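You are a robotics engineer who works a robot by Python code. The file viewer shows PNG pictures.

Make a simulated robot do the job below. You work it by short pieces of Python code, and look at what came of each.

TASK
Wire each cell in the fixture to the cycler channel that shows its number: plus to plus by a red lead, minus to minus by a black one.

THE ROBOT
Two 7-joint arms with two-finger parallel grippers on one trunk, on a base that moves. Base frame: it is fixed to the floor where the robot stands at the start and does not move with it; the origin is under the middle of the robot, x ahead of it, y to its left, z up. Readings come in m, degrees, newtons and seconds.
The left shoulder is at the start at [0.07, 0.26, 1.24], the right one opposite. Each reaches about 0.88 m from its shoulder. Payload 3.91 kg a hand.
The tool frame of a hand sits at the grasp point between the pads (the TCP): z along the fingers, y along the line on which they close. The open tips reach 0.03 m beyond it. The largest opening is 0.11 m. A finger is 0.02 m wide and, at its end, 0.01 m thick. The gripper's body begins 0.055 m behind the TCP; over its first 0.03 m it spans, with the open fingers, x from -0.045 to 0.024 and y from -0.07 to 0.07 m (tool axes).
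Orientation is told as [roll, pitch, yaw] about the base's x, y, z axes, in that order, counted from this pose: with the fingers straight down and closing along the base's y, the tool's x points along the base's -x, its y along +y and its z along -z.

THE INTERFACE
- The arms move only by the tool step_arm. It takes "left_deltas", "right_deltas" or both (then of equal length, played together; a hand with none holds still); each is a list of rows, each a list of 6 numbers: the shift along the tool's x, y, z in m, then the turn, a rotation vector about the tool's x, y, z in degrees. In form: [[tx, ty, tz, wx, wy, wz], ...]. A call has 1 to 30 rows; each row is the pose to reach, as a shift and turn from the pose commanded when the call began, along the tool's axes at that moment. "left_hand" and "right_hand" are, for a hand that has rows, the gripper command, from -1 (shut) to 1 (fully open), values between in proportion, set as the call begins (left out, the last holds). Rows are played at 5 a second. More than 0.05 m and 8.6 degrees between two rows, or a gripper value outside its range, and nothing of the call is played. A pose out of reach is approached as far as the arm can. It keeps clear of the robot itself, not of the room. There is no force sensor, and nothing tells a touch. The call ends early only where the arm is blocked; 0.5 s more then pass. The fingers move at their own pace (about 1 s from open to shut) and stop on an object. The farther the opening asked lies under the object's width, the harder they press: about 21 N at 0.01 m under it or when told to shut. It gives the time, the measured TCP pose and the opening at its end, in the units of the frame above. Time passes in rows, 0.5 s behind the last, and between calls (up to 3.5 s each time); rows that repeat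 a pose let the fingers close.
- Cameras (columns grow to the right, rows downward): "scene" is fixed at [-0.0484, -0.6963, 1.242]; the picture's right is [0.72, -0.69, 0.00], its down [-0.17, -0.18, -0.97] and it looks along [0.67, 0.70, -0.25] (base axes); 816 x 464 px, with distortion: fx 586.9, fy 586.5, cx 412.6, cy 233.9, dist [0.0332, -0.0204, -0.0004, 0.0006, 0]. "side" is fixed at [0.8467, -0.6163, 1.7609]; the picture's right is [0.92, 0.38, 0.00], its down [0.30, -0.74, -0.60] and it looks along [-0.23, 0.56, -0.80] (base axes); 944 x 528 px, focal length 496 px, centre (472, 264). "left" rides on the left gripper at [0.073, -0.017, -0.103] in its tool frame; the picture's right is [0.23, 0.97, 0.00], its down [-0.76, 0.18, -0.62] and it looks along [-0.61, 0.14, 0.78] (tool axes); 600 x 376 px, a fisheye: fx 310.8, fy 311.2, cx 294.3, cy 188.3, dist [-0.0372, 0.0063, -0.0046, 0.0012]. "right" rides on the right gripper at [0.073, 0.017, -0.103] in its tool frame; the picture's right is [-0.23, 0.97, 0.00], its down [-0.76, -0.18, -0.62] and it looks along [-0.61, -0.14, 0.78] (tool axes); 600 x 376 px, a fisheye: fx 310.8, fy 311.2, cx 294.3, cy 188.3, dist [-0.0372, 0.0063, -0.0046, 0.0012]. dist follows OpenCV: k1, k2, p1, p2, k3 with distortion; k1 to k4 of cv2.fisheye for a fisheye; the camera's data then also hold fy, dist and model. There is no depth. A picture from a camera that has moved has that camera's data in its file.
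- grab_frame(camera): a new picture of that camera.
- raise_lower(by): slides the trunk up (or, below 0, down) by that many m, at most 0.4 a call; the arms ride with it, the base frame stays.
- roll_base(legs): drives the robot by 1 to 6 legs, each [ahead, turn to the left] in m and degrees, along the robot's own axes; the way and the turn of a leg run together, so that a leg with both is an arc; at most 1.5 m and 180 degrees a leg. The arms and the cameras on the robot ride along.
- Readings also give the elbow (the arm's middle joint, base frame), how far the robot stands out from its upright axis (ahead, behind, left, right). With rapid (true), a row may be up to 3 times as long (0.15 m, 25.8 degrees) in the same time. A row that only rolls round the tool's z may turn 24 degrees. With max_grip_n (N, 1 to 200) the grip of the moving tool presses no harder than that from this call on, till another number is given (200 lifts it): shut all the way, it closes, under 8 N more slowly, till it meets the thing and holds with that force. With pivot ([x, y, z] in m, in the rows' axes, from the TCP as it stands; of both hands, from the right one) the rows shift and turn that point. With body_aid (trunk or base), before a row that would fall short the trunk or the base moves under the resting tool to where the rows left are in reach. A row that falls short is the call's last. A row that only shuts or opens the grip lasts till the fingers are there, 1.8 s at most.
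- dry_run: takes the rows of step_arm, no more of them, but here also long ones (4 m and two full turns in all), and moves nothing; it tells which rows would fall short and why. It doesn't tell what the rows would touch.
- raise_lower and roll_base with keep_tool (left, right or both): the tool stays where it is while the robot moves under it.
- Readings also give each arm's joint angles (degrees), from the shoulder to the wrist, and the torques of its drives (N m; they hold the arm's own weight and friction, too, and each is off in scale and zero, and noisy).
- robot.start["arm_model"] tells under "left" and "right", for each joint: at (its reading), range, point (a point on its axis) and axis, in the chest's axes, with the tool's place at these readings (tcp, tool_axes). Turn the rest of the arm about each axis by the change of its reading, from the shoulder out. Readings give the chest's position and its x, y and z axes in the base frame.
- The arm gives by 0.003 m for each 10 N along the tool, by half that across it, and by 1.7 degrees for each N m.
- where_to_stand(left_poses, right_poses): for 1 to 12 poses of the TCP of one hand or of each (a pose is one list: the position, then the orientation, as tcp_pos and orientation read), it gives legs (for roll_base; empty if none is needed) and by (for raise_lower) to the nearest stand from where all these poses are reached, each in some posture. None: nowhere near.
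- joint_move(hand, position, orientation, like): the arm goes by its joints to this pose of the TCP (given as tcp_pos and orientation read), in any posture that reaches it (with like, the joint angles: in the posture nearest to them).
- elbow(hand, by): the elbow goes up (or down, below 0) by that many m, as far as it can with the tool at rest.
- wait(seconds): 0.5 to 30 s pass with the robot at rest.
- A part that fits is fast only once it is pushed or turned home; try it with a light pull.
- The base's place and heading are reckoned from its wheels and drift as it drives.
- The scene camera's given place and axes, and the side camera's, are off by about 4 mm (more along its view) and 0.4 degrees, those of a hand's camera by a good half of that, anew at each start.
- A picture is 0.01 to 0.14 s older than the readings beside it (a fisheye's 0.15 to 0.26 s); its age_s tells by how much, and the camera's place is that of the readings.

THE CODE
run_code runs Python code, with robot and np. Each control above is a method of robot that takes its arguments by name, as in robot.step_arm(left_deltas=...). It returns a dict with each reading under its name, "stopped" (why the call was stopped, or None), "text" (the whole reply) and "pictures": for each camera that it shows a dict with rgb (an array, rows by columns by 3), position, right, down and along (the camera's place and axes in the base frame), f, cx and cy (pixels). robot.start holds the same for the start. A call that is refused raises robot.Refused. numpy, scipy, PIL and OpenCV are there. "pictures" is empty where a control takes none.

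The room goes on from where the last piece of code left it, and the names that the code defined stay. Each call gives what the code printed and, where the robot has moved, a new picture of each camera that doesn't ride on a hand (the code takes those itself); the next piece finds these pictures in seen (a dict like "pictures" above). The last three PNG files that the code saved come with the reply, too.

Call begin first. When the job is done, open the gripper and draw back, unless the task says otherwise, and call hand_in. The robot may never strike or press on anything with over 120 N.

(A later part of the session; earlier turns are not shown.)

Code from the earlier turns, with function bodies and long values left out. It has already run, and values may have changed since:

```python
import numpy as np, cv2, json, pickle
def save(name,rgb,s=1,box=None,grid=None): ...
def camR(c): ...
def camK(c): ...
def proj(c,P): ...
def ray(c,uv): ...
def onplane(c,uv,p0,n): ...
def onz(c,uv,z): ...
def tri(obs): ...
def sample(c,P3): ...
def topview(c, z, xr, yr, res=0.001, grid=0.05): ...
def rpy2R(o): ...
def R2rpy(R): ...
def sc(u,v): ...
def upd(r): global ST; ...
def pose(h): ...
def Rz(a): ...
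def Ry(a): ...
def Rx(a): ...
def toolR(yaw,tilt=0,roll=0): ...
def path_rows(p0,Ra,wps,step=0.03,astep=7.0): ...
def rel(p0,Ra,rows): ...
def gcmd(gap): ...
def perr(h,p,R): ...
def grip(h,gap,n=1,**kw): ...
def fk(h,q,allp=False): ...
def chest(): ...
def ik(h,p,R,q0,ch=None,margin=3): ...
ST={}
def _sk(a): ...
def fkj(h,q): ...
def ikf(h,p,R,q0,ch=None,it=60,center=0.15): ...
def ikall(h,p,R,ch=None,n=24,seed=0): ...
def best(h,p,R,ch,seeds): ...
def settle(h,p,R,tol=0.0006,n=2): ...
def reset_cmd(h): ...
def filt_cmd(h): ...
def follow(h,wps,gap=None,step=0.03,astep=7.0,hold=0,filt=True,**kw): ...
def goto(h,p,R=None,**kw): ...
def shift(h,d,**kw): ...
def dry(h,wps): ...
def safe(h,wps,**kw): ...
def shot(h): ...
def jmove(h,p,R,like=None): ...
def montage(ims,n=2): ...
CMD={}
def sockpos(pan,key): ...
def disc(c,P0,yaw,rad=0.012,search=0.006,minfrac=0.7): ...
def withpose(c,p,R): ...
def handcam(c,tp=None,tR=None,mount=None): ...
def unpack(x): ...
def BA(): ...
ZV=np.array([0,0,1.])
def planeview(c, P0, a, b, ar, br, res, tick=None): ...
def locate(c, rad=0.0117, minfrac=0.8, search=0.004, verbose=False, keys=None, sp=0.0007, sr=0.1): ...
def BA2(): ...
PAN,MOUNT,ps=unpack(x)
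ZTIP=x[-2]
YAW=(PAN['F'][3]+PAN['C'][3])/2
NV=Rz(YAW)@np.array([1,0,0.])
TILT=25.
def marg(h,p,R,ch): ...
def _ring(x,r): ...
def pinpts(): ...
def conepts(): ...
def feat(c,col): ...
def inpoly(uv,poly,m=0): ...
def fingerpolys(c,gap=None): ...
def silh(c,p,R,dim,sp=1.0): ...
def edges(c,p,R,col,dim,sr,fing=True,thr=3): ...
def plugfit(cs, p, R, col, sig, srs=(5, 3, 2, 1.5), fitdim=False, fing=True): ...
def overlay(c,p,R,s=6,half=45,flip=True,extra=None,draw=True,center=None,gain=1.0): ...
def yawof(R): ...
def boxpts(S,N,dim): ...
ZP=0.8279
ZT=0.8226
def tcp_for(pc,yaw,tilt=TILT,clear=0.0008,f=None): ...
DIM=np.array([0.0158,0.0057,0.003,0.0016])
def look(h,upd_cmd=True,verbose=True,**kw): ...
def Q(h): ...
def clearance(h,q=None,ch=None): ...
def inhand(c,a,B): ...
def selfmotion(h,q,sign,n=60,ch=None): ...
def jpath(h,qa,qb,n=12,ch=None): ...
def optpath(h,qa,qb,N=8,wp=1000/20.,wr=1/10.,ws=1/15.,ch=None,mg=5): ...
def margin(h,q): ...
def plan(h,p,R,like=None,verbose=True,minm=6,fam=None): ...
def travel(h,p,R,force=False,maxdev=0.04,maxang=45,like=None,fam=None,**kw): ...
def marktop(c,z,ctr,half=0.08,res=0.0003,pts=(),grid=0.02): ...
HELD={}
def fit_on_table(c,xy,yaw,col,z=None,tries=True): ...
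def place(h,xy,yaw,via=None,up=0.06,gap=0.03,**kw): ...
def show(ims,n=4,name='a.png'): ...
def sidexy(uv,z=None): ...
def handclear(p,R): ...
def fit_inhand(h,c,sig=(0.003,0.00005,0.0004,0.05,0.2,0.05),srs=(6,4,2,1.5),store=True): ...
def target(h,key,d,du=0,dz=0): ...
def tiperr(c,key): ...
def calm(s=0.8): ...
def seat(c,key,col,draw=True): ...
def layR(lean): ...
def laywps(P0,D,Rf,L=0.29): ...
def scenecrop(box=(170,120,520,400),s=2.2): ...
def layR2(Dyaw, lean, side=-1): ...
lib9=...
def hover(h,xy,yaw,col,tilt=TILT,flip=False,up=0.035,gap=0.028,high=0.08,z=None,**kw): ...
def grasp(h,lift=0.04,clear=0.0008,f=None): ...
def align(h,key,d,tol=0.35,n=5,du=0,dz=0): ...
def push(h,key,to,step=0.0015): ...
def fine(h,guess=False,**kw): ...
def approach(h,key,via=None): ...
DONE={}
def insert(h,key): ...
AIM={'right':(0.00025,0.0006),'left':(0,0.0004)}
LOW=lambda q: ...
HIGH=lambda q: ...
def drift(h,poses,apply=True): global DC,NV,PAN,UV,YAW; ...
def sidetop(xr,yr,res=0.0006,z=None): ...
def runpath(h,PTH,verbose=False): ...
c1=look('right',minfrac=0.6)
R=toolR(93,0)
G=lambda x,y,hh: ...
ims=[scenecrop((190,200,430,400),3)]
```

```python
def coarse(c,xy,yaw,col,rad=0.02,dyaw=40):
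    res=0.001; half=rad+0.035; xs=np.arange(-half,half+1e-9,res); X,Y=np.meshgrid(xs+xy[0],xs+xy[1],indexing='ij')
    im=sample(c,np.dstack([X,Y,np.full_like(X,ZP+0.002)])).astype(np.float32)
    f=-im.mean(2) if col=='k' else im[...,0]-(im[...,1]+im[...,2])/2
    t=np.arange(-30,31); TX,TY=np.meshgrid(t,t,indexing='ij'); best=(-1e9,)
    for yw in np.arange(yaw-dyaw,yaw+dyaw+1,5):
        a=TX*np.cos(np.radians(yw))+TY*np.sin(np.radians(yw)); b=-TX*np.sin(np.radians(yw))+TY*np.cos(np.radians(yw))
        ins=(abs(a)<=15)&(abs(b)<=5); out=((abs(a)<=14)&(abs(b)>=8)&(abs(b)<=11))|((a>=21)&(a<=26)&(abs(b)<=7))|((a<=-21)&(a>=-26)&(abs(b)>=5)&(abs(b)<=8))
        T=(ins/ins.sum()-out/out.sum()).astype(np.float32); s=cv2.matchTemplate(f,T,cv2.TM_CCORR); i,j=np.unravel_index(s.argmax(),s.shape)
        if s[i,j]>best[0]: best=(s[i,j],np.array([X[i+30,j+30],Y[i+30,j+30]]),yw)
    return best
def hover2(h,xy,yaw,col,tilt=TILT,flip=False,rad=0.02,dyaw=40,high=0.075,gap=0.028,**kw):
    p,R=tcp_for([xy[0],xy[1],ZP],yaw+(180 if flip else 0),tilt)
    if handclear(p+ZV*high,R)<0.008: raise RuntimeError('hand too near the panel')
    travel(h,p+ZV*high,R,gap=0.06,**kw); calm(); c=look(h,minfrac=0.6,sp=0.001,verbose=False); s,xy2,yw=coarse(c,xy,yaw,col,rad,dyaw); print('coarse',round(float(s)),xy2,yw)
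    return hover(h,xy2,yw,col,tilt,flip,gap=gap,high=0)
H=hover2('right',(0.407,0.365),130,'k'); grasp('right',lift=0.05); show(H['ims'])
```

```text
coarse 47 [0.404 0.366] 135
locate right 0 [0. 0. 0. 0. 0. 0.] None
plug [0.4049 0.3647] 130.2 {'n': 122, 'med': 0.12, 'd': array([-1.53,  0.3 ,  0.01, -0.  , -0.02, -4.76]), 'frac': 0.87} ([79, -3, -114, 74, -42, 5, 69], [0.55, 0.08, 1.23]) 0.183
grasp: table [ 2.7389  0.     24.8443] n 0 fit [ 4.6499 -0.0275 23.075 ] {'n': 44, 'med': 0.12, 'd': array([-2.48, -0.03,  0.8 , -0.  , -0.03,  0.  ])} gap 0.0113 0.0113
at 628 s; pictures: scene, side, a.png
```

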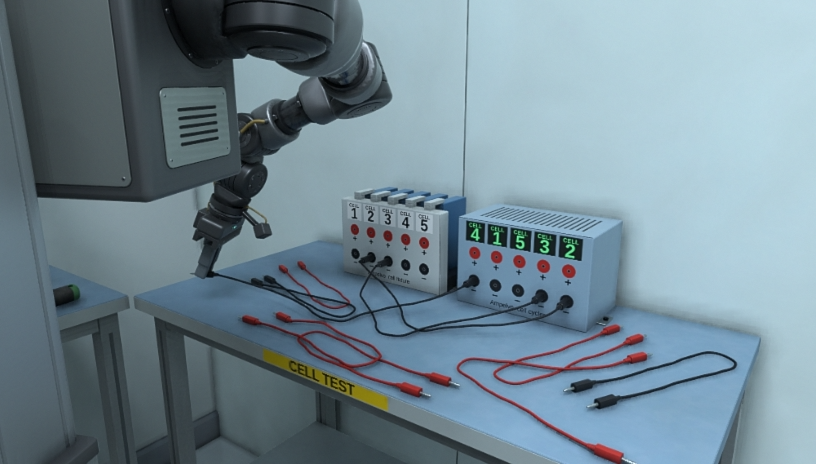

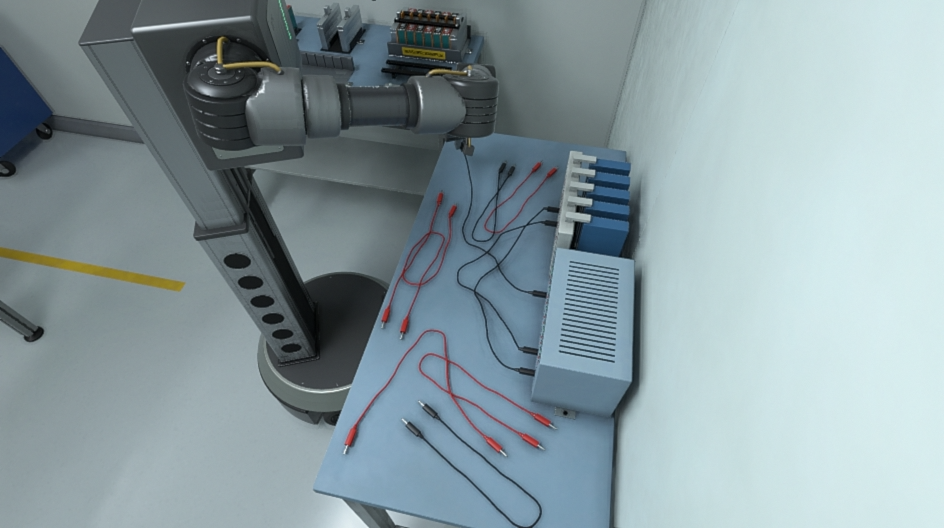

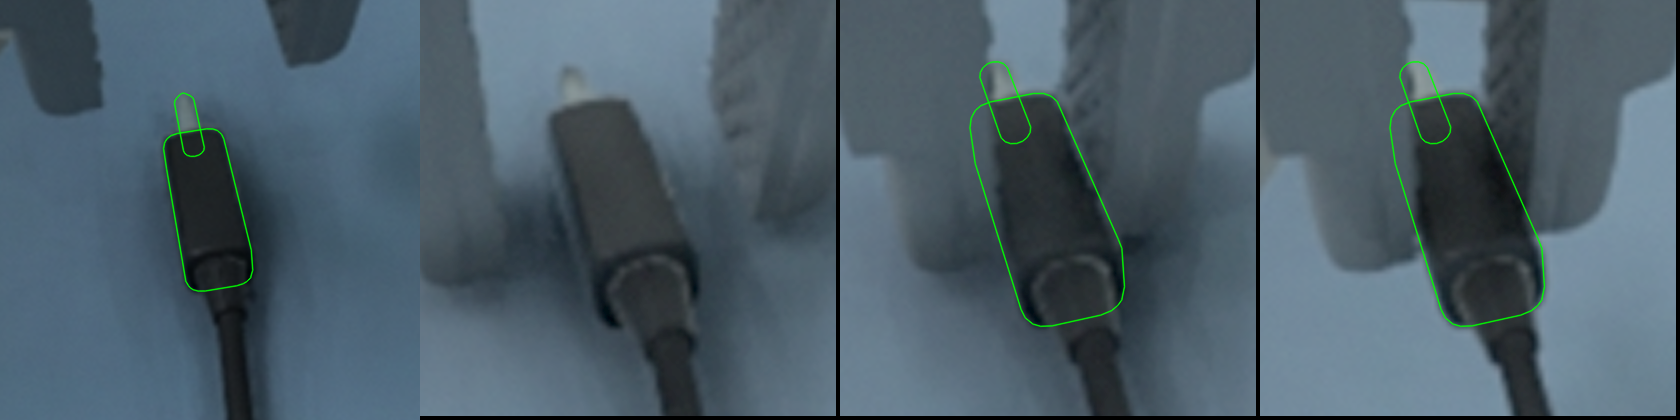

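```python
def tcp_for(pc,yaw,tilt=TILT,clear=0.0008,f=None):
    t=np.radians(tilt); down=0.0097*np.sin(abs(t))+ZTIP*np.cos(t); fwd=0.0097*np.cos(t)+ZTIP*np.sin(t)
    if f is None: f=fwd+0.0055-0.016 if tilt>5 else 0.0
    return np.array(pc)-Rz(yaw)@np.array([f,0,0])+ZV*(down+clear-(ZP-ZT)),toolR(yaw,tilt)
safe('right',[((0.48,0.30,0.96),toolR(105,25)),((0.57,0.22,0.97),toolR(70,25))],step=0.015,astep=5); print(Q('right'))
travel('right',(0.645,0.15,0.95),toolR(YAW+5,28),force=True,fam=LOW,maxdev=0.05); print(Q('right'),clearance('right'))
key=('F',3,0); approach('right',key); insert('right',key)
```

```text
([84, 26, -105, 107, -55, -27, 129], [0.65, -0.08, 1.28])
plan right [  24.   15.  -35.  107.   17. -102.   36.] dev 0.028 ang 24 clear 0.097 margin 13 zmin 0.948 n 3
([24, 15, -33, 108, 15, -103, 37], [0.46, -0.14, 0.99]) 0.091
in hand [ 4.5213 -0.0754 22.9439] {'n': 44, 'med': 0.09, 'd': array([ 0.06, -0.05,  0.17, -0.  ,  0.04,  0.01])} ([23, 11, -26, 94, 16, -94, 32], [0.45, -0.12, 0.98]) 0.087
  align [-3.36  0.69  0.92] [ 0.05 -0.18  0.12] 12 0.06
  cmd 4.0 is [2.95 0.51 0.35] n 12 slip [-0.03 -0.07] t6 0.89 gap 0.0112
  cmd 11.0 is [9.8  0.44 0.29] n 11 slip [-0.03 -0.14] t6 1.12 gap 0.0112
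  cmd 21.0 is [15.13  0.42  0.32] n 11 slip [-0.1  -0.16] t6 2.16 gap 0.0112
  cmd 23.5 is [15.14  0.43  0.27] n 11 slip [-0.11 -0.16] t6 2.73 gap 0.0112
  cmd 12.9 is [15.06  0.44  0.48] n 11 slip [-0.14 -0.18] t6 0.03 gap 0.0112
  cmd 19.6 is [15.11  0.44  0.43] n 11 slip [-0.13 -0.22] t6 1.69 gap 0.0112
  home at 15.1, the pull moved it 0.08
  seat [-0.8   0.23 -0.13 -3.73  0.42 -0.95] 69 0.11
at 658 s; pictures: scene, side, a.png
```

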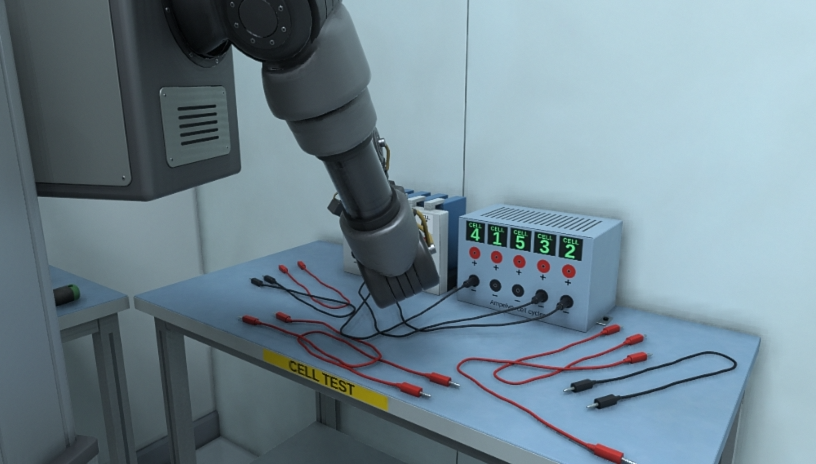

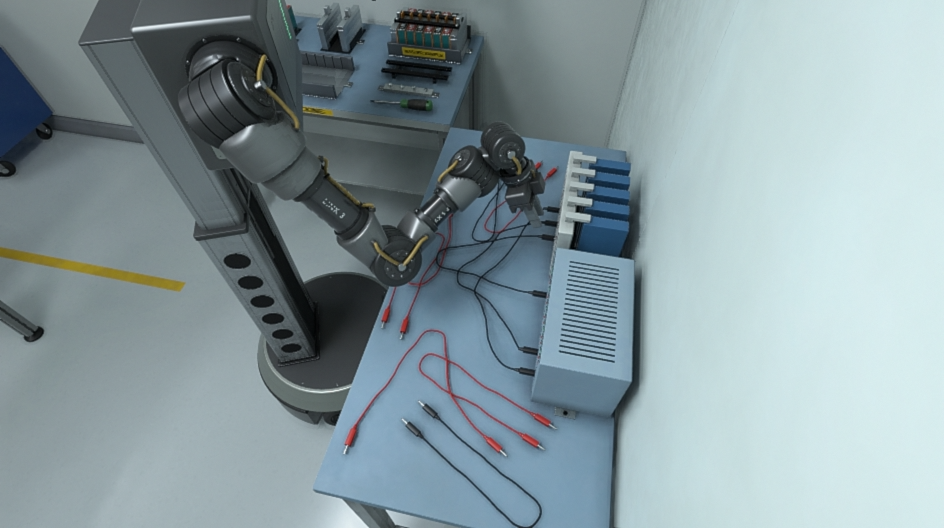

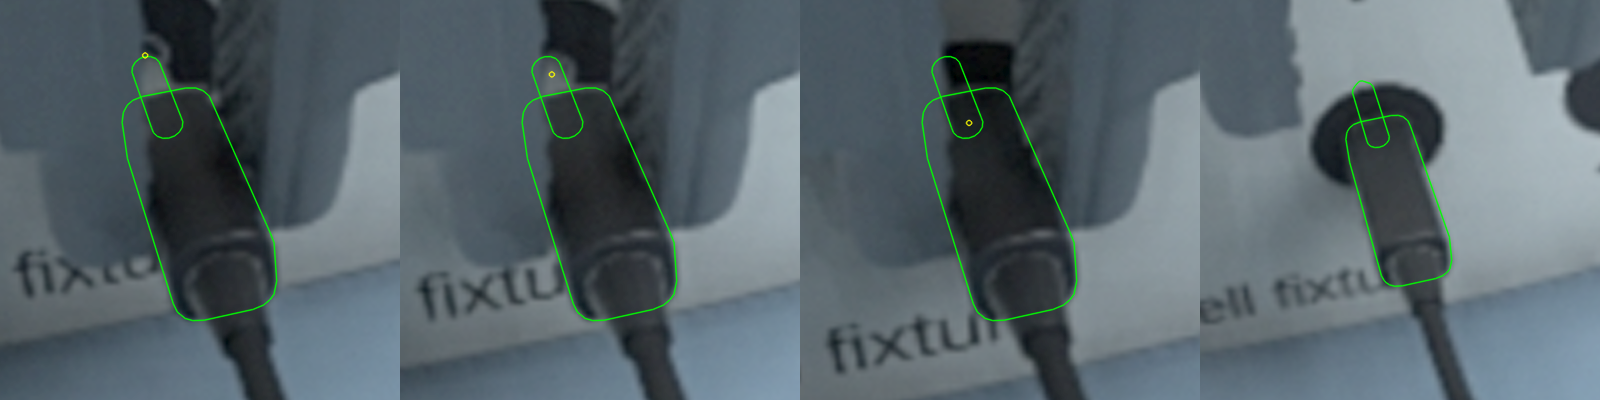

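```python
def reseat(h,key,col):
    R=toolR(0,25); H=HELD[h]=dict(col=col,hp=R.T@np.array([0.011,0,-0.0236]),hR=R.T,ims=[])
    p,R=target(h,key,-0.0162,*AIM[h])
    safe(h,[(p-NV*0.008+ZV*0.02,R)],gap=0.026,step=0.012); c=fine(h); CMD[h]=(c['ep'],c['eR'])
    goto(h,p,R,step=0.008,filt=False); c=fine(h); e=tiperr(c,key)[0]; print('before',e); H['ims'].append(seat(c,key,col))
    CMD[h]=(c['ep'],c['eR']); print(grip(h,0)); c=fine(h); e0=tiperr(c,key)[0][0]
    for to in (e0+5,e0+8): c=push(h,key,to)
    print('moved in by %.2f'%(c['e'][0]-e0)); c=push(h,key,c['e'][0]+0.5,step=0.002); print('relaxed: %.2f'%(c['e'][0]-e0))
    grip(h,0.026); p,R=CMD[h]; follow(h,[(p-NV*0.008+ZV*0.02,R),(p-NV*0.035+ZV*0.055,R)],step=0.012,filt=False)
    c=fine(h); H['ims']+=[seat(c,key,col),seat(c,key,col,False)]
    a,B,inf=plugfit([c],sockpos(PAN,key)-NV*DIM[0],Rz(YAW),col,[.003,.0003,.0003,3,1,1],srs=(3,2,1.5)); print('  seat',inf['d'],inf['n'],inf['med']); show(H['ims'])
reseat('right',('F',3,0),'k')
```

```text
before [16.02  1.01  0.49]
0.0109
  cmd 21.1 is [17.45  0.58  0.32] n 11 slip [-1.05  0.04] t6 1.58 gap 0.0109
  cmd 24.1 is [17.52  0.51  0.25] n 11 slip [-1.    0.05] t6 2.43 gap 0.0109
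moved in by 1.42
  cmd 18.0 is [17.46  0.46  0.36] n 11 slip [-1.11  0.02] t6 0.78 gap 0.0109
relaxed: 1.36
  seat [ 0.88  0.17 -0.06 -3.44  0.04 -0.52] 66 0.11
at 673 s; pictures: scene, side, a.png
```

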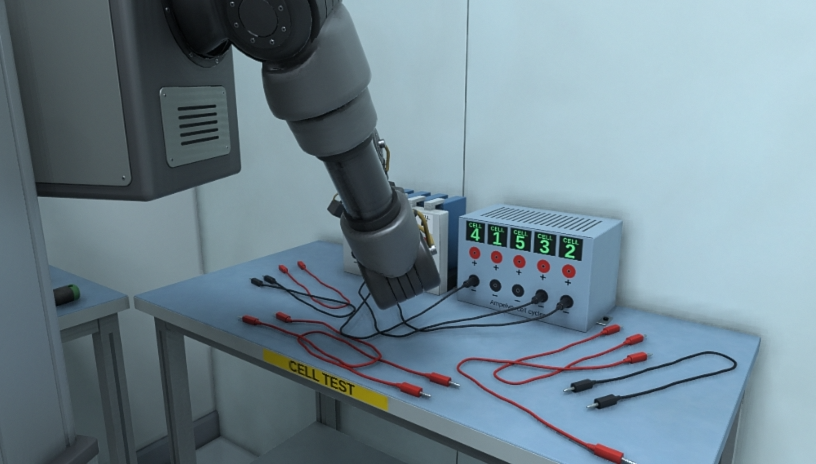

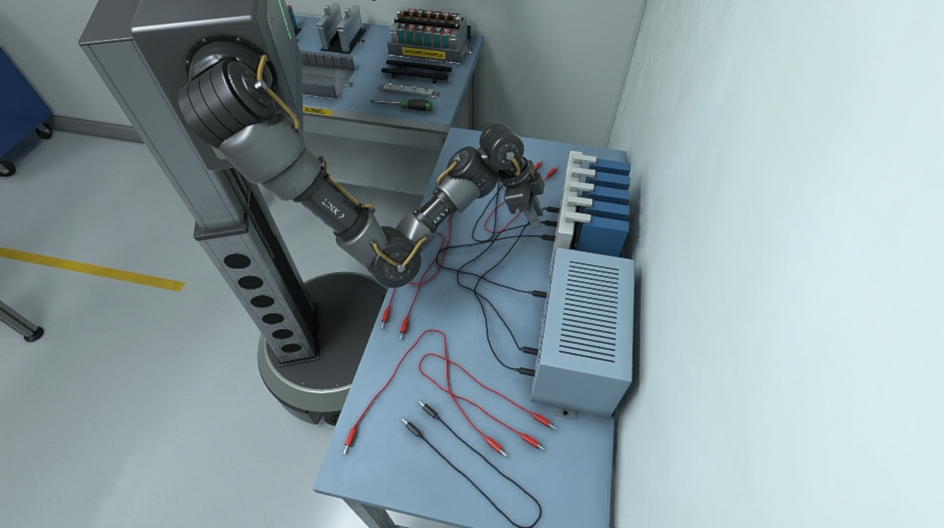

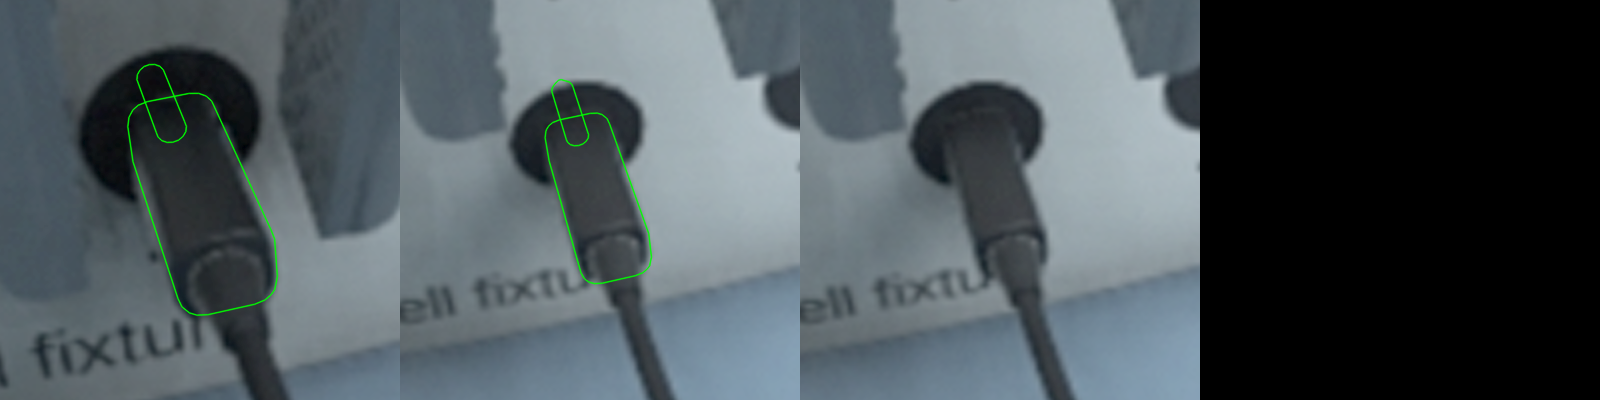

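```python
def tcp_for(pc,yaw,tilt=TILT,clear=0.0008,f=None):
    t=np.radians(tilt); down=0.0097*np.sin(abs(t))+ZTIP*np.cos(t)
    if f is None: f=0.011 if tilt>5 else 0.0
    return np.array(pc)-Rz(yaw)@np.array([f,0,0])+ZV*(down+clear-(ZP-ZT)),toolR(yaw,tilt)
src=lib9[lib9.index('def insert'):].replace("print('  home at %.1f, the pull moved it %.2f'%(e2,held))","H['tcpd']=(sockpos(PAN,key)-c['ep'])@NV*1000; print('  home at %.1f, the pull moved it %.2f, tcp %.1f from the panel'%(e2,held,H['tcpd']))"); exec(src)
safe('right',[((0.62,0.16,0.97),toolR(30,30))],gap=0.06)
travel('right',(0.54,0.27,0.97),toolR(85,10),maxdev=0.06,force=True,fam=HIGH); calm(); c1=look('right',minfrac=0.6)
im=topview(c1,ZT+0.005,(0.48,0.62),(0.22,0.43),0.00025,grid=0.02)
H=hover2('right',(0.524,0.383),90,'k',rad=0.008,dyaw=15,gap=0.021); show([im,H['im']],2)
```

```text
plan right [  93.    9. -115.   91.  -58.   -2.  122.] dev 0.044 ang 31 clear 0.094 margin 26 zmin 0.951 n 3
locate right 6 [-0.59  0.35  0.93  0.01 -0.06  0.07] 0.04428221523175121
coarse 60 [0.523 0.383] 90
locate right 0 [0. 0. 0. 0. 0. 0.] None
plug [0.523  0.3811] 89.5 {'n': 122, 'med': 0.1, 'd': array([-1.94, -0.  ,  0.  ,  0.  ,  0.  , -0.53]), 'frac': 0.87} ([79, 2, -113, 71, -40, -10, 103], [0.57, 0.05, 1.23]) 0.141
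at 684 s; pictures: scene, side, a.png
```

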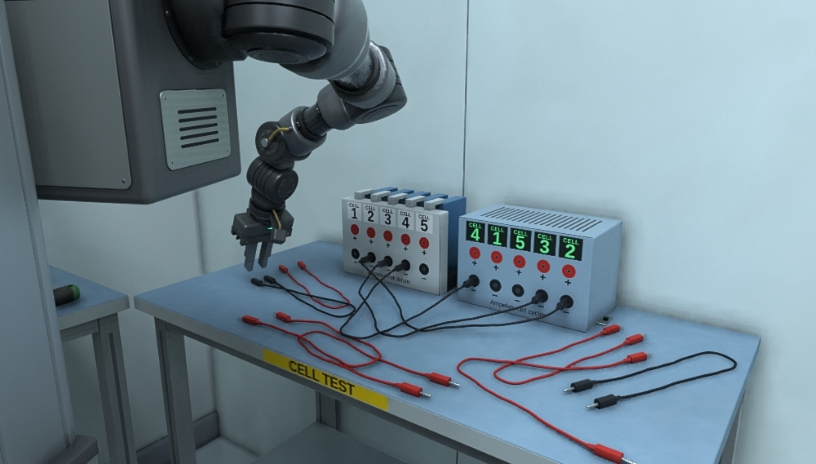

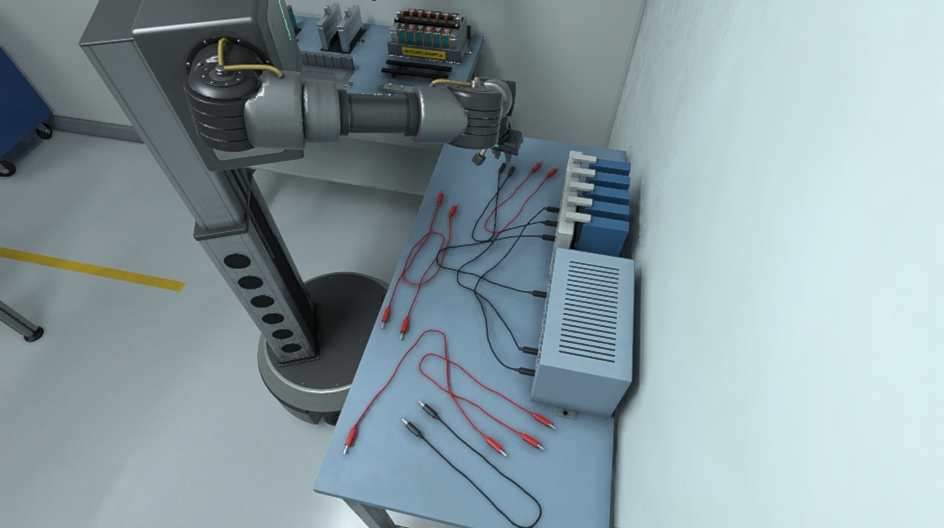

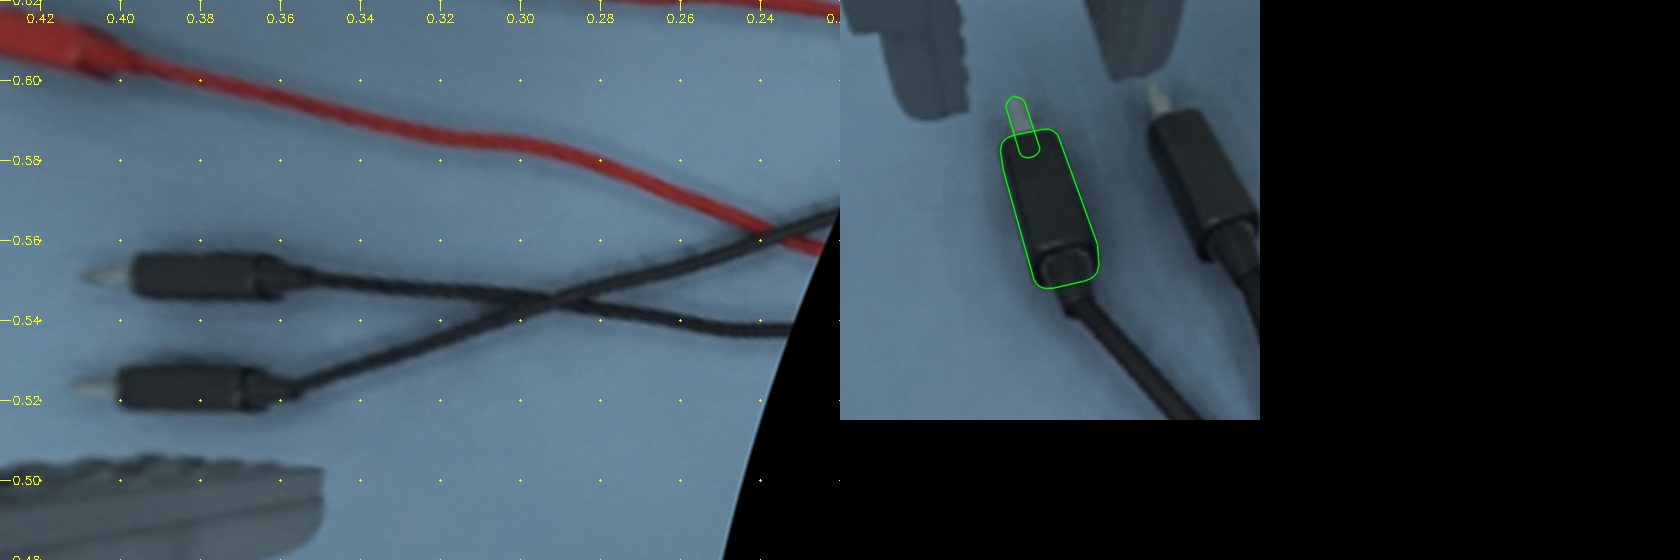

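```python
grasp('right',lift=0.05); show(H['ims'],name='b.png')
safe('right',[((0.56,0.30,0.99),toolR(80,25)),((0.60,0.19,1.04),toolR(60,28))],step=0.015,astep=5); print(Q('right'))
travel('right',(0.68,0.02,0.96),toolR(YAW+5,28),force=True,fam=LOW,maxdev=0.05); print(Q('right'),clearance('right'))
```

```text
grasp: table [ 0.0357  0.     26.1048] n 0 fit [ 1.0277 -0.0389 25.2269] {'n': 35, 'med': 0.1, 'd': array([-1.27, -0.04,  0.38, -0.  ,  0.07,  0.01])} gap 0.0109 0.0109
([96, 31, -107, 116, -60, -26, 145], [0.65, -0.12, 1.34])
plan right [  12.   21.  -16.  119.   30. -104.    9.] dev 0.024 ang 26 clear 0.077 margin 11 zmin 0.960 n 4
joint move refused at 2 [ 19.  34. -39. 123.   8. -95.  47.] ([40, 49, -67, 125, -16, -74, 86], [0.58, -0.28, 1.11])
([13, 22, -17, 119, 31, -104, 10], [0.44, -0.22, 0.98]) 0.08
at 702 s; pictures: scene, side, b.png
```

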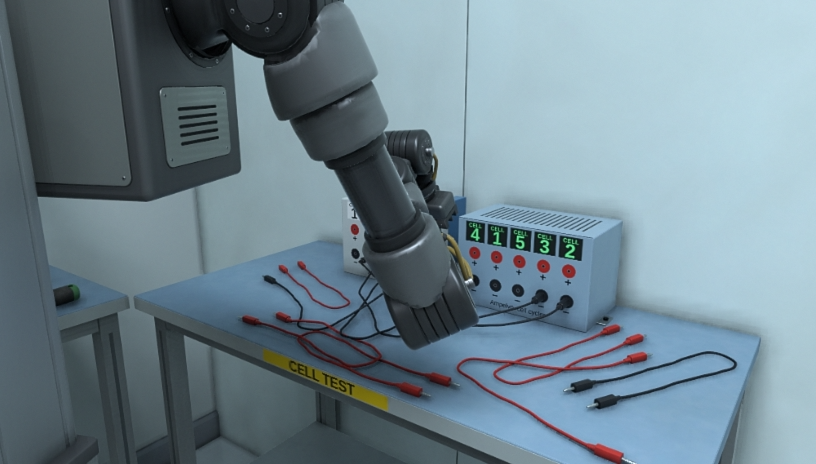

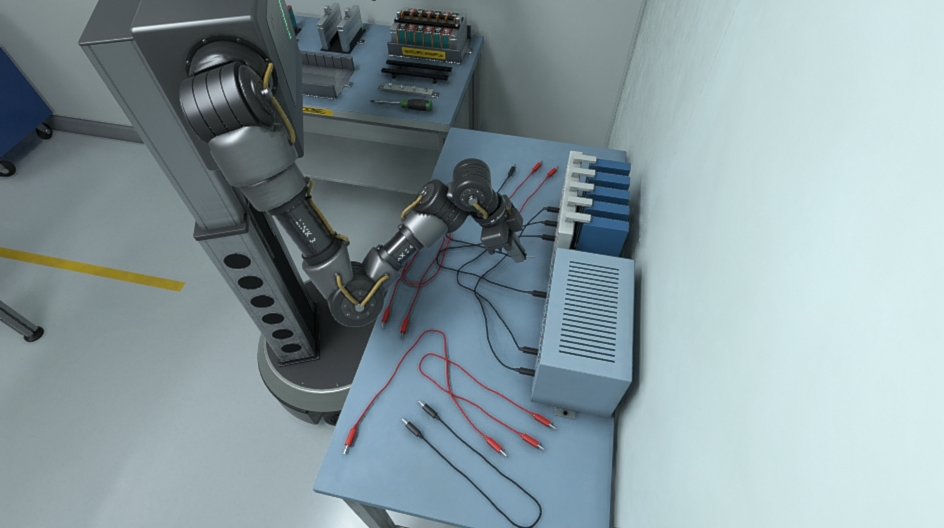

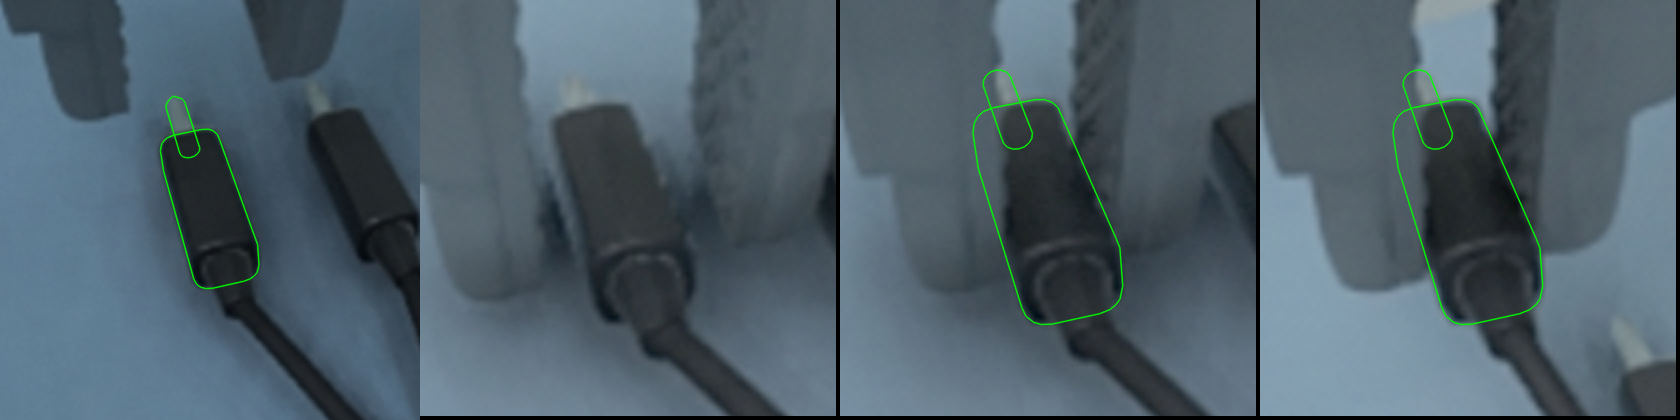

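```python
key=('C',1,0); approach('right',key,via=[((0.70,-0.045,0.95),toolR(YAW,25))]); insert('right',key)
```

```text
in hand [ 0.8239 -0.0799 25.3479] {'n': 34, 'med': 0.2, 'd': array([ 0.24, -0.04, -0.02, -0.  ,  0.13,  0.01])} ([8, 7, 15, 108, 10, -93, 0], [0.37, -0.17, 0.95]) 0.063
  align [-2.56 -0.22  1.21] [ 0.11 -0.03  0.1 ] 7 0.05
  align [-2.68  0.45  0.44] [-0.03  0.03 -0.14] 7 0.06
  cmd 4.0 is [3.62 0.39 0.5 ] n 7 slip [-0.12 -0.04] t6 0.43 gap 0.0109
  cmd 11.0 is [9.92 0.41 0.57] n 7 slip [-0.13 -0.05] t6 0.82 gap 0.0109
  cmd 21.0 is [16.09  0.39  0.58] n 8 slip [0.24 0.06] t6 1.64 gap 0.0109
  cmd 23.5 is [16.17  0.34  0.45] n 8 slip [0.08 0.08] t6 2.65 gap 0.0109
  cmd 14.0 is [16.    0.35  0.46] n 7 slip [0.1  0.08] t6 -0.15 gap 0.0109
  cmd 20.7 is [16.14  0.33  0.44] n 8 slip [0.09 0.05] t6 1.88 gap 0.0109
  home at 16.2, the pull moved it 0.17, tcp 25.7 from the panel
  seat [-2.43  0.21 -0.1  -4.51  0.24 -0.35] 75 0.23
at 725 s; pictures: scene, side, a.png
```

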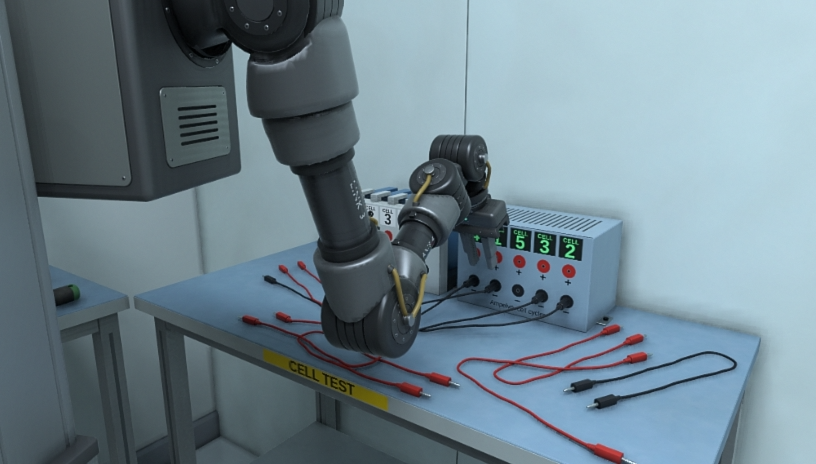

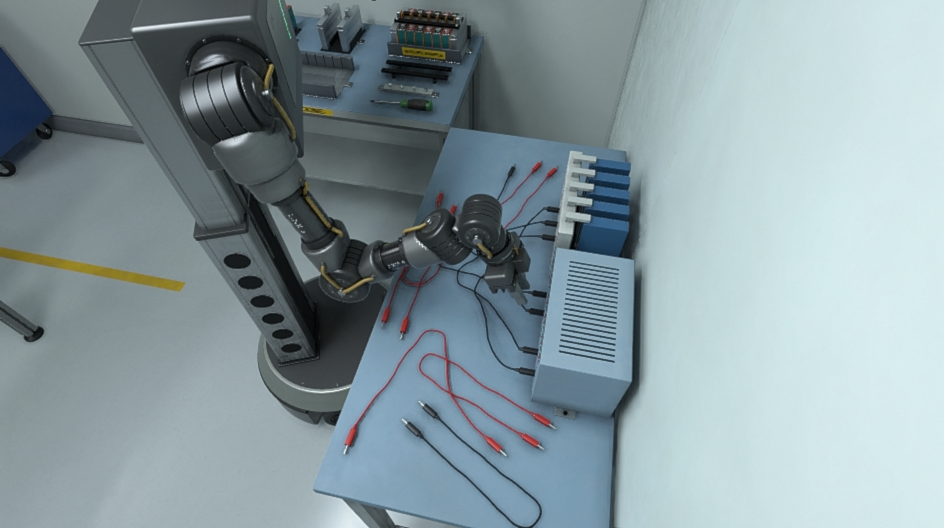

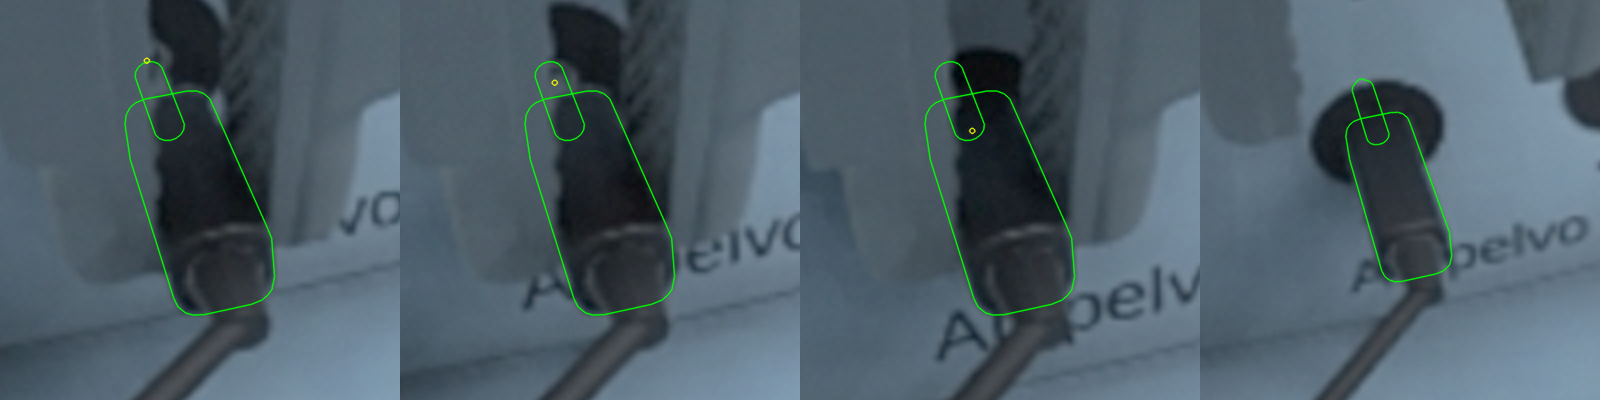

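```python
safe('right',[((0.67,0.03,0.97),toolR(25,30)),((0.62,0.14,1.0),toolR(50,40))],gap=0.06)
travel('right',(0.55,0.28,0.97),toolR(85,20),maxdev=0.06,force=True,fam=HIGH)
H=hover2('right',(0.551,0.378),88,'k',rad=0.012,dyaw=25); grasp('right',lift=0.05); show(H['ims'],name='b.png')
safe('right',[((0.585,0.32,0.95),toolR(60,25))],step=0.015,astep=5); print(Q('right'))
travel('right',(0.635,0.275,0.94),toolR(YAW+3,26),force=True,fam=LOW,maxdev=0.04); print(Q('right'),clearance('right'))
key=('F',0,0); approach('right',key); insert('right',key)
```

```text
Traceback (most recent call last):
  File "code93", line 2, in <module>
    safe('right',[((0.67,0.03,0.97),toolR(25,30)),((0.62,0.14,1.0),toolR(50,40))],gap=0.06)
    ~~~~^^^^^^^^^^^^^^^^^^^^^^^^^^^^^^^^^^^^^^^^^^^^^^^^^^^^^^^^^^^^^^^^^^^^^^^^^^^^^^^^^^^
RuntimeError: right hand would fall short: row 2 (row 2: the arm would meet the robot's body; short by 0.029 m and 6.0 degrees; another posture of the arm reaches the last pose; with body_aid the robot looks for a place from which the rows are in reach)
at 725 s; pictures: scene, side
```

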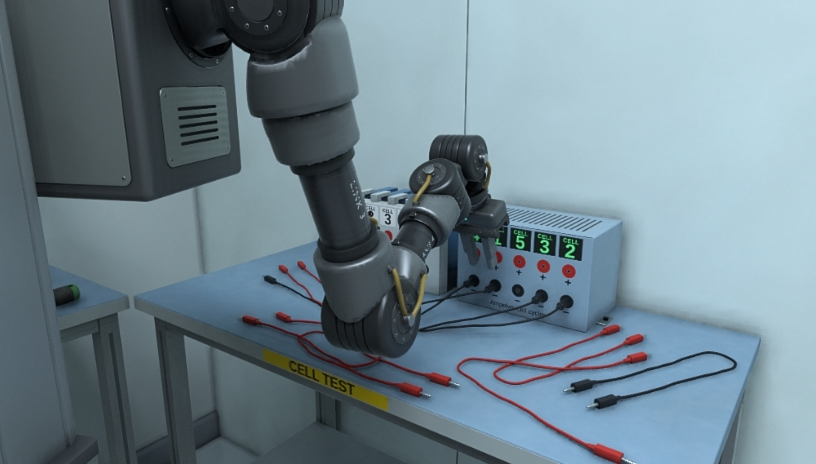

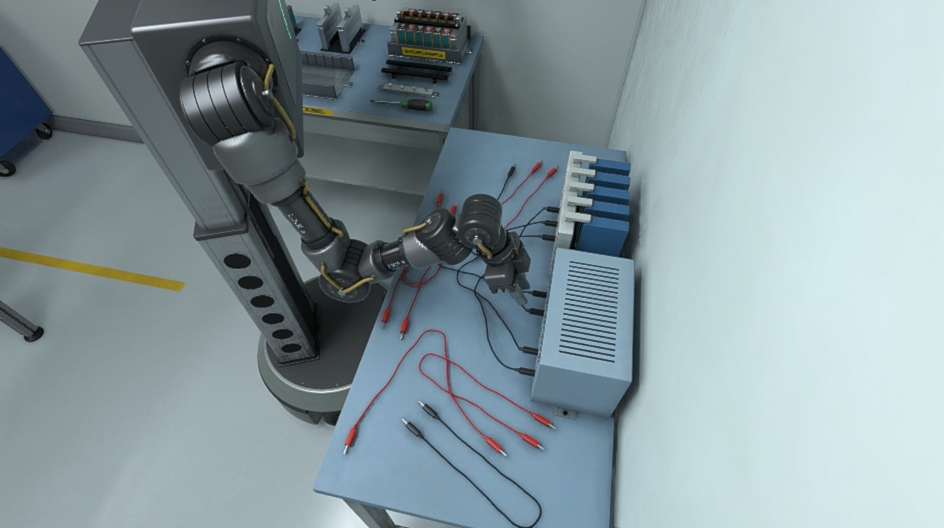

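```python
safe('right',[((0.67,0.03,0.97),toolR(25,30))],gap=0.06)
travel('right',(0.58,0.2,0.98),toolR(75,20),maxdev=0.06,force=True,fam=HIGH)
H=hover2('right',(0.551,0.378),88,'k',rad=0.012,dyaw=25); grasp('right',lift=0.05); show(H['ims'],name='b.png')
safe('right',[((0.585,0.32,0.95),toolR(60,25))],step=0.015,astep=5); print(Q('right'))
travel('right',(0.635,0.275,0.94),toolR(YAW+3,26),force=True,fam=LOW,maxdev=0.04); print(Q('right'),clearance('right'))
key=('F',0,0); approach('right',key); insert('right',key)
```

```text
plan right [  91.   27. -111.  107.  -54.  -17.  127.] dev 0.031 ang 25 clear 0.062 margin 30 zmin 0.961 n 4
coarse 58 [0.552 0.378] 93
locate right 0 [0. 0. 0. 0. 0. 0.] None
plug [0.5512 0.3778] 90.2 {'n': 119, 'med': 0.1, 'd': array([-0.16,  0.78,  0.  ,  0.02,  0.01, -2.78]), 'frac': 0.86} ([78, 4, -112, 67, -40, -5, 96], [0.58, 0.04, 1.23]) 0.111
grasp: table [ 0.0357  0.     26.1048] n 0 fit [ 3.0308 -0.0487 24.2267] {'n': 38, 'med': 0.25, 'd': array([-3.51, -0.05,  0.44, -0.  ,  0.08,  0.01])} gap 0.0109 0.0108
([82, 11, -104, 83, -56, -24, 133], [0.6, 0.01, 1.26])
plan right [ 36.   2. -42.  85.  15. -98.  45.] dev 0.030 ang 22 clear 0.125 margin 17 zmin 0.935 n 3
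([35, 2, -40, 85, 12, -98, 47], [0.47, -0.03, 1.02]) 0.125
in hand [ 2.9698 -0.0781 24.248 ] {'n': 36, 'med': 0.19, 'd': array([ 0.06, -0.03,  0.01, -0.  ,  0.07,  0.01])} ([36, 0, -37, 73, 12, -89, 46], [0.46, -0.02, 1.03]) 0.092
  align [-3.61  1.18  1.91] [ 0.07 -0.04 -0.12] 6 0.03
  align [-2.78  0.43  0.47] [ 0.03 -0.03 -0.15] 6 0.03
  cmd 4.0 is [3.06 0.59 1.88] n 5 slip [0.16 0.01] t6 0.7 gap 0.0108
  cmd 11.0 is [8.83 0.42 1.76] n 6 slip [-0.09 -0.09] t6 0.73 gap 0.0108
  cmd 21.0 is [15.22  0.35  1.5 ] n 6 slip [0.84 0.21] t6 1.38 gap 0.0108
  cmd 23.5 is [15.52  0.34  1.31] n 6 slip [0.8  0.19] t6 2.07 gap 0.0108
  cmd 13.3 is [14.87  0.62  1.69] n 6 slip [0.84 0.2 ] t6 -0.32 gap 0.0108
  cmd 20.0 is [15.3   0.46  1.42] n 6 slip [0.8  0.17] t6 1.34 gap 0.0108
  home at 15.5, the pull moved it 0.65, tcp 24.3 from the panel
  seat [ 1.41 -0.05 -0.02 -2.22  0.01 -0.6 ] 63 0.09
at 771 s; pictures: scene, side, b.png, a.png
```

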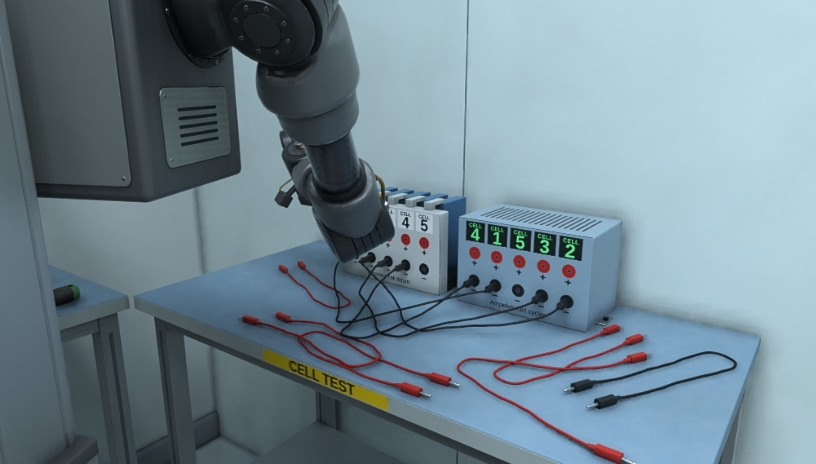

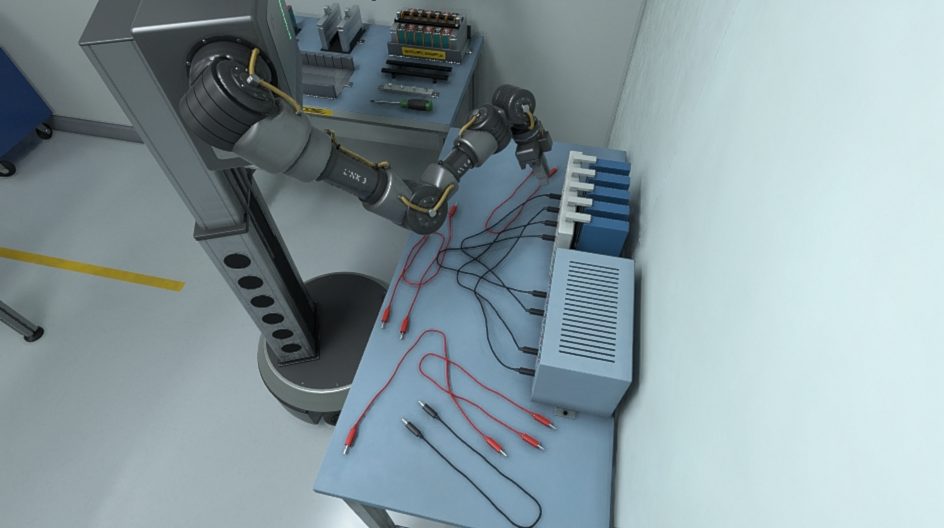

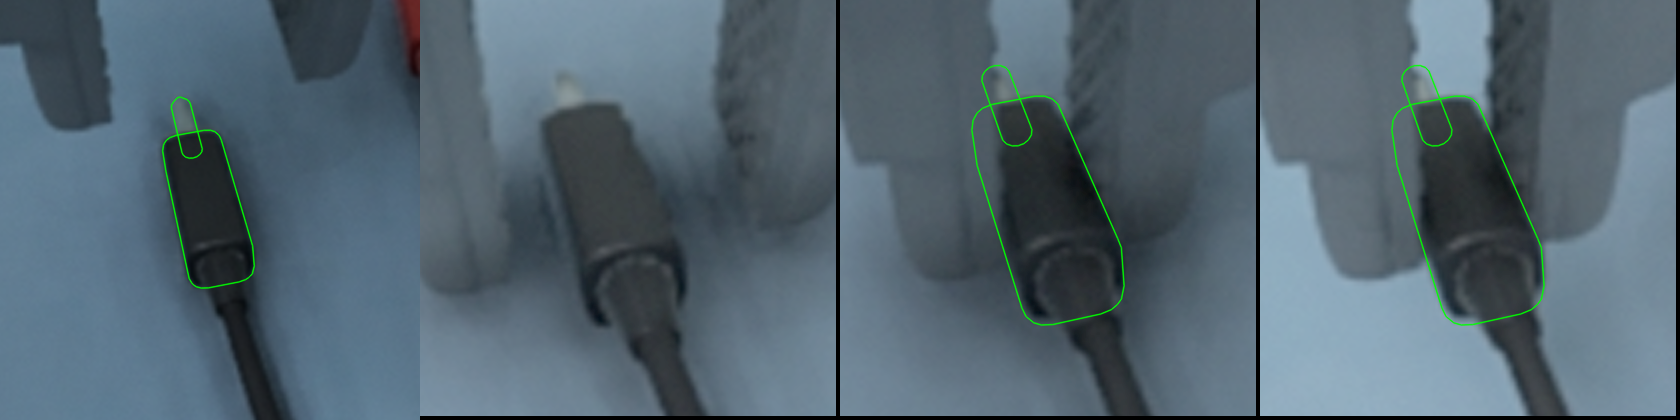

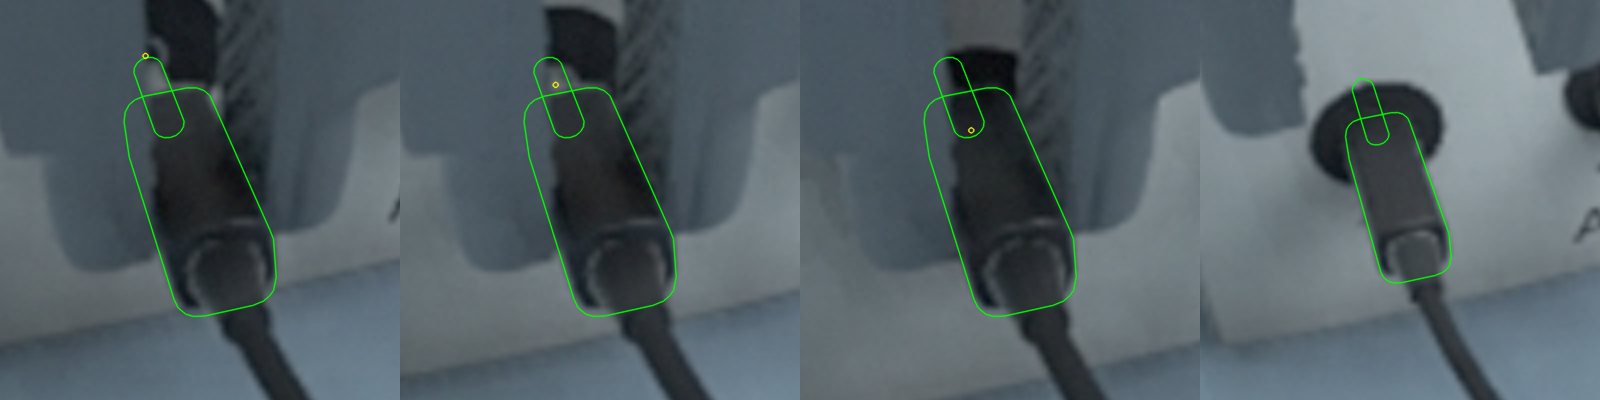

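```python
import inspect
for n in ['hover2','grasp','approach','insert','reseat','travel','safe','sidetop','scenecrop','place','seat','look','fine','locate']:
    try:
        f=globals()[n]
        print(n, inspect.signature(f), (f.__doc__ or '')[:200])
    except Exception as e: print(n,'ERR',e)
print(DONE.keys())
print(pose('right'))
print(YAW)
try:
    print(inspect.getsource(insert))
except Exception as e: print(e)
```

```text
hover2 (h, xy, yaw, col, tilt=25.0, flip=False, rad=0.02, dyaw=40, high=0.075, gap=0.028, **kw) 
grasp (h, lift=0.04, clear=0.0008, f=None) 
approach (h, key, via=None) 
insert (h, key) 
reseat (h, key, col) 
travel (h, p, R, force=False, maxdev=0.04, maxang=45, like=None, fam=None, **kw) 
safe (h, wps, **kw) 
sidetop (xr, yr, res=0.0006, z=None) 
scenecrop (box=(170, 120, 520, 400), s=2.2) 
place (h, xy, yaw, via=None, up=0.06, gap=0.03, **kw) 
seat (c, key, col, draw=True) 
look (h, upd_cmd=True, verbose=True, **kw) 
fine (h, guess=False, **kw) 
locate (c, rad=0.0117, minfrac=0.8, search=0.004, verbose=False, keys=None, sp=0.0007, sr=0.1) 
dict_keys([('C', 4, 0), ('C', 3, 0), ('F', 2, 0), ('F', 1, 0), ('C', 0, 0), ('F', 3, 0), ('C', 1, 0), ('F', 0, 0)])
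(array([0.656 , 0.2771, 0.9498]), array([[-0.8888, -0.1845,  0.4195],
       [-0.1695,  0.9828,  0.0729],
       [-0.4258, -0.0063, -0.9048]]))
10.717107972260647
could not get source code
at 771 s; pictures: none, as the robot has not moved
```

```python
from PIL import Image
a=sidetop((0.35,1.0),(-0.55,0.55),res=0.0008)
print(type(a))
b=scenecrop()
print(type(b))
try:
    Image.fromarray(np.asarray(a)).save('a.png'); Image.fromarray(np.asarray(b)).save('b.png')
except Exception as e: print(e)
import dis
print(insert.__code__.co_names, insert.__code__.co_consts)
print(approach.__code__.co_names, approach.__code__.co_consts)
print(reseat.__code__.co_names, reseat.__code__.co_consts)
```

```text
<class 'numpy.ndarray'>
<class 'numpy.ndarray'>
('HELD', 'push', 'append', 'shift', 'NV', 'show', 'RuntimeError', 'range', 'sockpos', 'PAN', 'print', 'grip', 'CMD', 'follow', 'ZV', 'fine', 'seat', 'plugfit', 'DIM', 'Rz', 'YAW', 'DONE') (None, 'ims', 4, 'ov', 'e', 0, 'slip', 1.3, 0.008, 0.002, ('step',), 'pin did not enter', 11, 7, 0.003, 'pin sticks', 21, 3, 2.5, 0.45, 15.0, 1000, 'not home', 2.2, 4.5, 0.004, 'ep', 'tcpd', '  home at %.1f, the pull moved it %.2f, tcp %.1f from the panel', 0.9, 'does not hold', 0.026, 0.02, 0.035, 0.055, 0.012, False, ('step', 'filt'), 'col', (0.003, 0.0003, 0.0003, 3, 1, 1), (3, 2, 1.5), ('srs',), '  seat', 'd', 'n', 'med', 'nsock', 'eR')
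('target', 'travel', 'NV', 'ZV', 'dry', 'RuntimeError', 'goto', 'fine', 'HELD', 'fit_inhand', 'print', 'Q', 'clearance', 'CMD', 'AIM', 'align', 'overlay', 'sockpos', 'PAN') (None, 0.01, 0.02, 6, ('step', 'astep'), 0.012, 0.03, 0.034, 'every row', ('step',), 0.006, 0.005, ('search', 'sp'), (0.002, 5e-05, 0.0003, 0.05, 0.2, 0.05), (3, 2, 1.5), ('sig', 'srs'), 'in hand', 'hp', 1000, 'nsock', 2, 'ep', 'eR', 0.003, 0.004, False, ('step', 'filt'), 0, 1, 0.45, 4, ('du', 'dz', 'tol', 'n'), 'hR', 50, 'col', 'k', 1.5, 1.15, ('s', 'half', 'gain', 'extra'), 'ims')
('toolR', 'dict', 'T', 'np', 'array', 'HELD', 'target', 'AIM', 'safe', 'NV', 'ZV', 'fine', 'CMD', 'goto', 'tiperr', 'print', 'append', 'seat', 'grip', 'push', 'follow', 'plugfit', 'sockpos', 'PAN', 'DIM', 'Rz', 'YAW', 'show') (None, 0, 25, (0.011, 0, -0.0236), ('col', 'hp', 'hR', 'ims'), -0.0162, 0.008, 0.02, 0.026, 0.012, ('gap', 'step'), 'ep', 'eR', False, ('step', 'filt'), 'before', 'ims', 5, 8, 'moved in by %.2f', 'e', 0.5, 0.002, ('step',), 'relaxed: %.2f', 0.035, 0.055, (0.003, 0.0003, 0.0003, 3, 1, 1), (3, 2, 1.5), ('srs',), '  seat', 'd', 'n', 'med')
at 771 s; pictures: a.png, b.png
```

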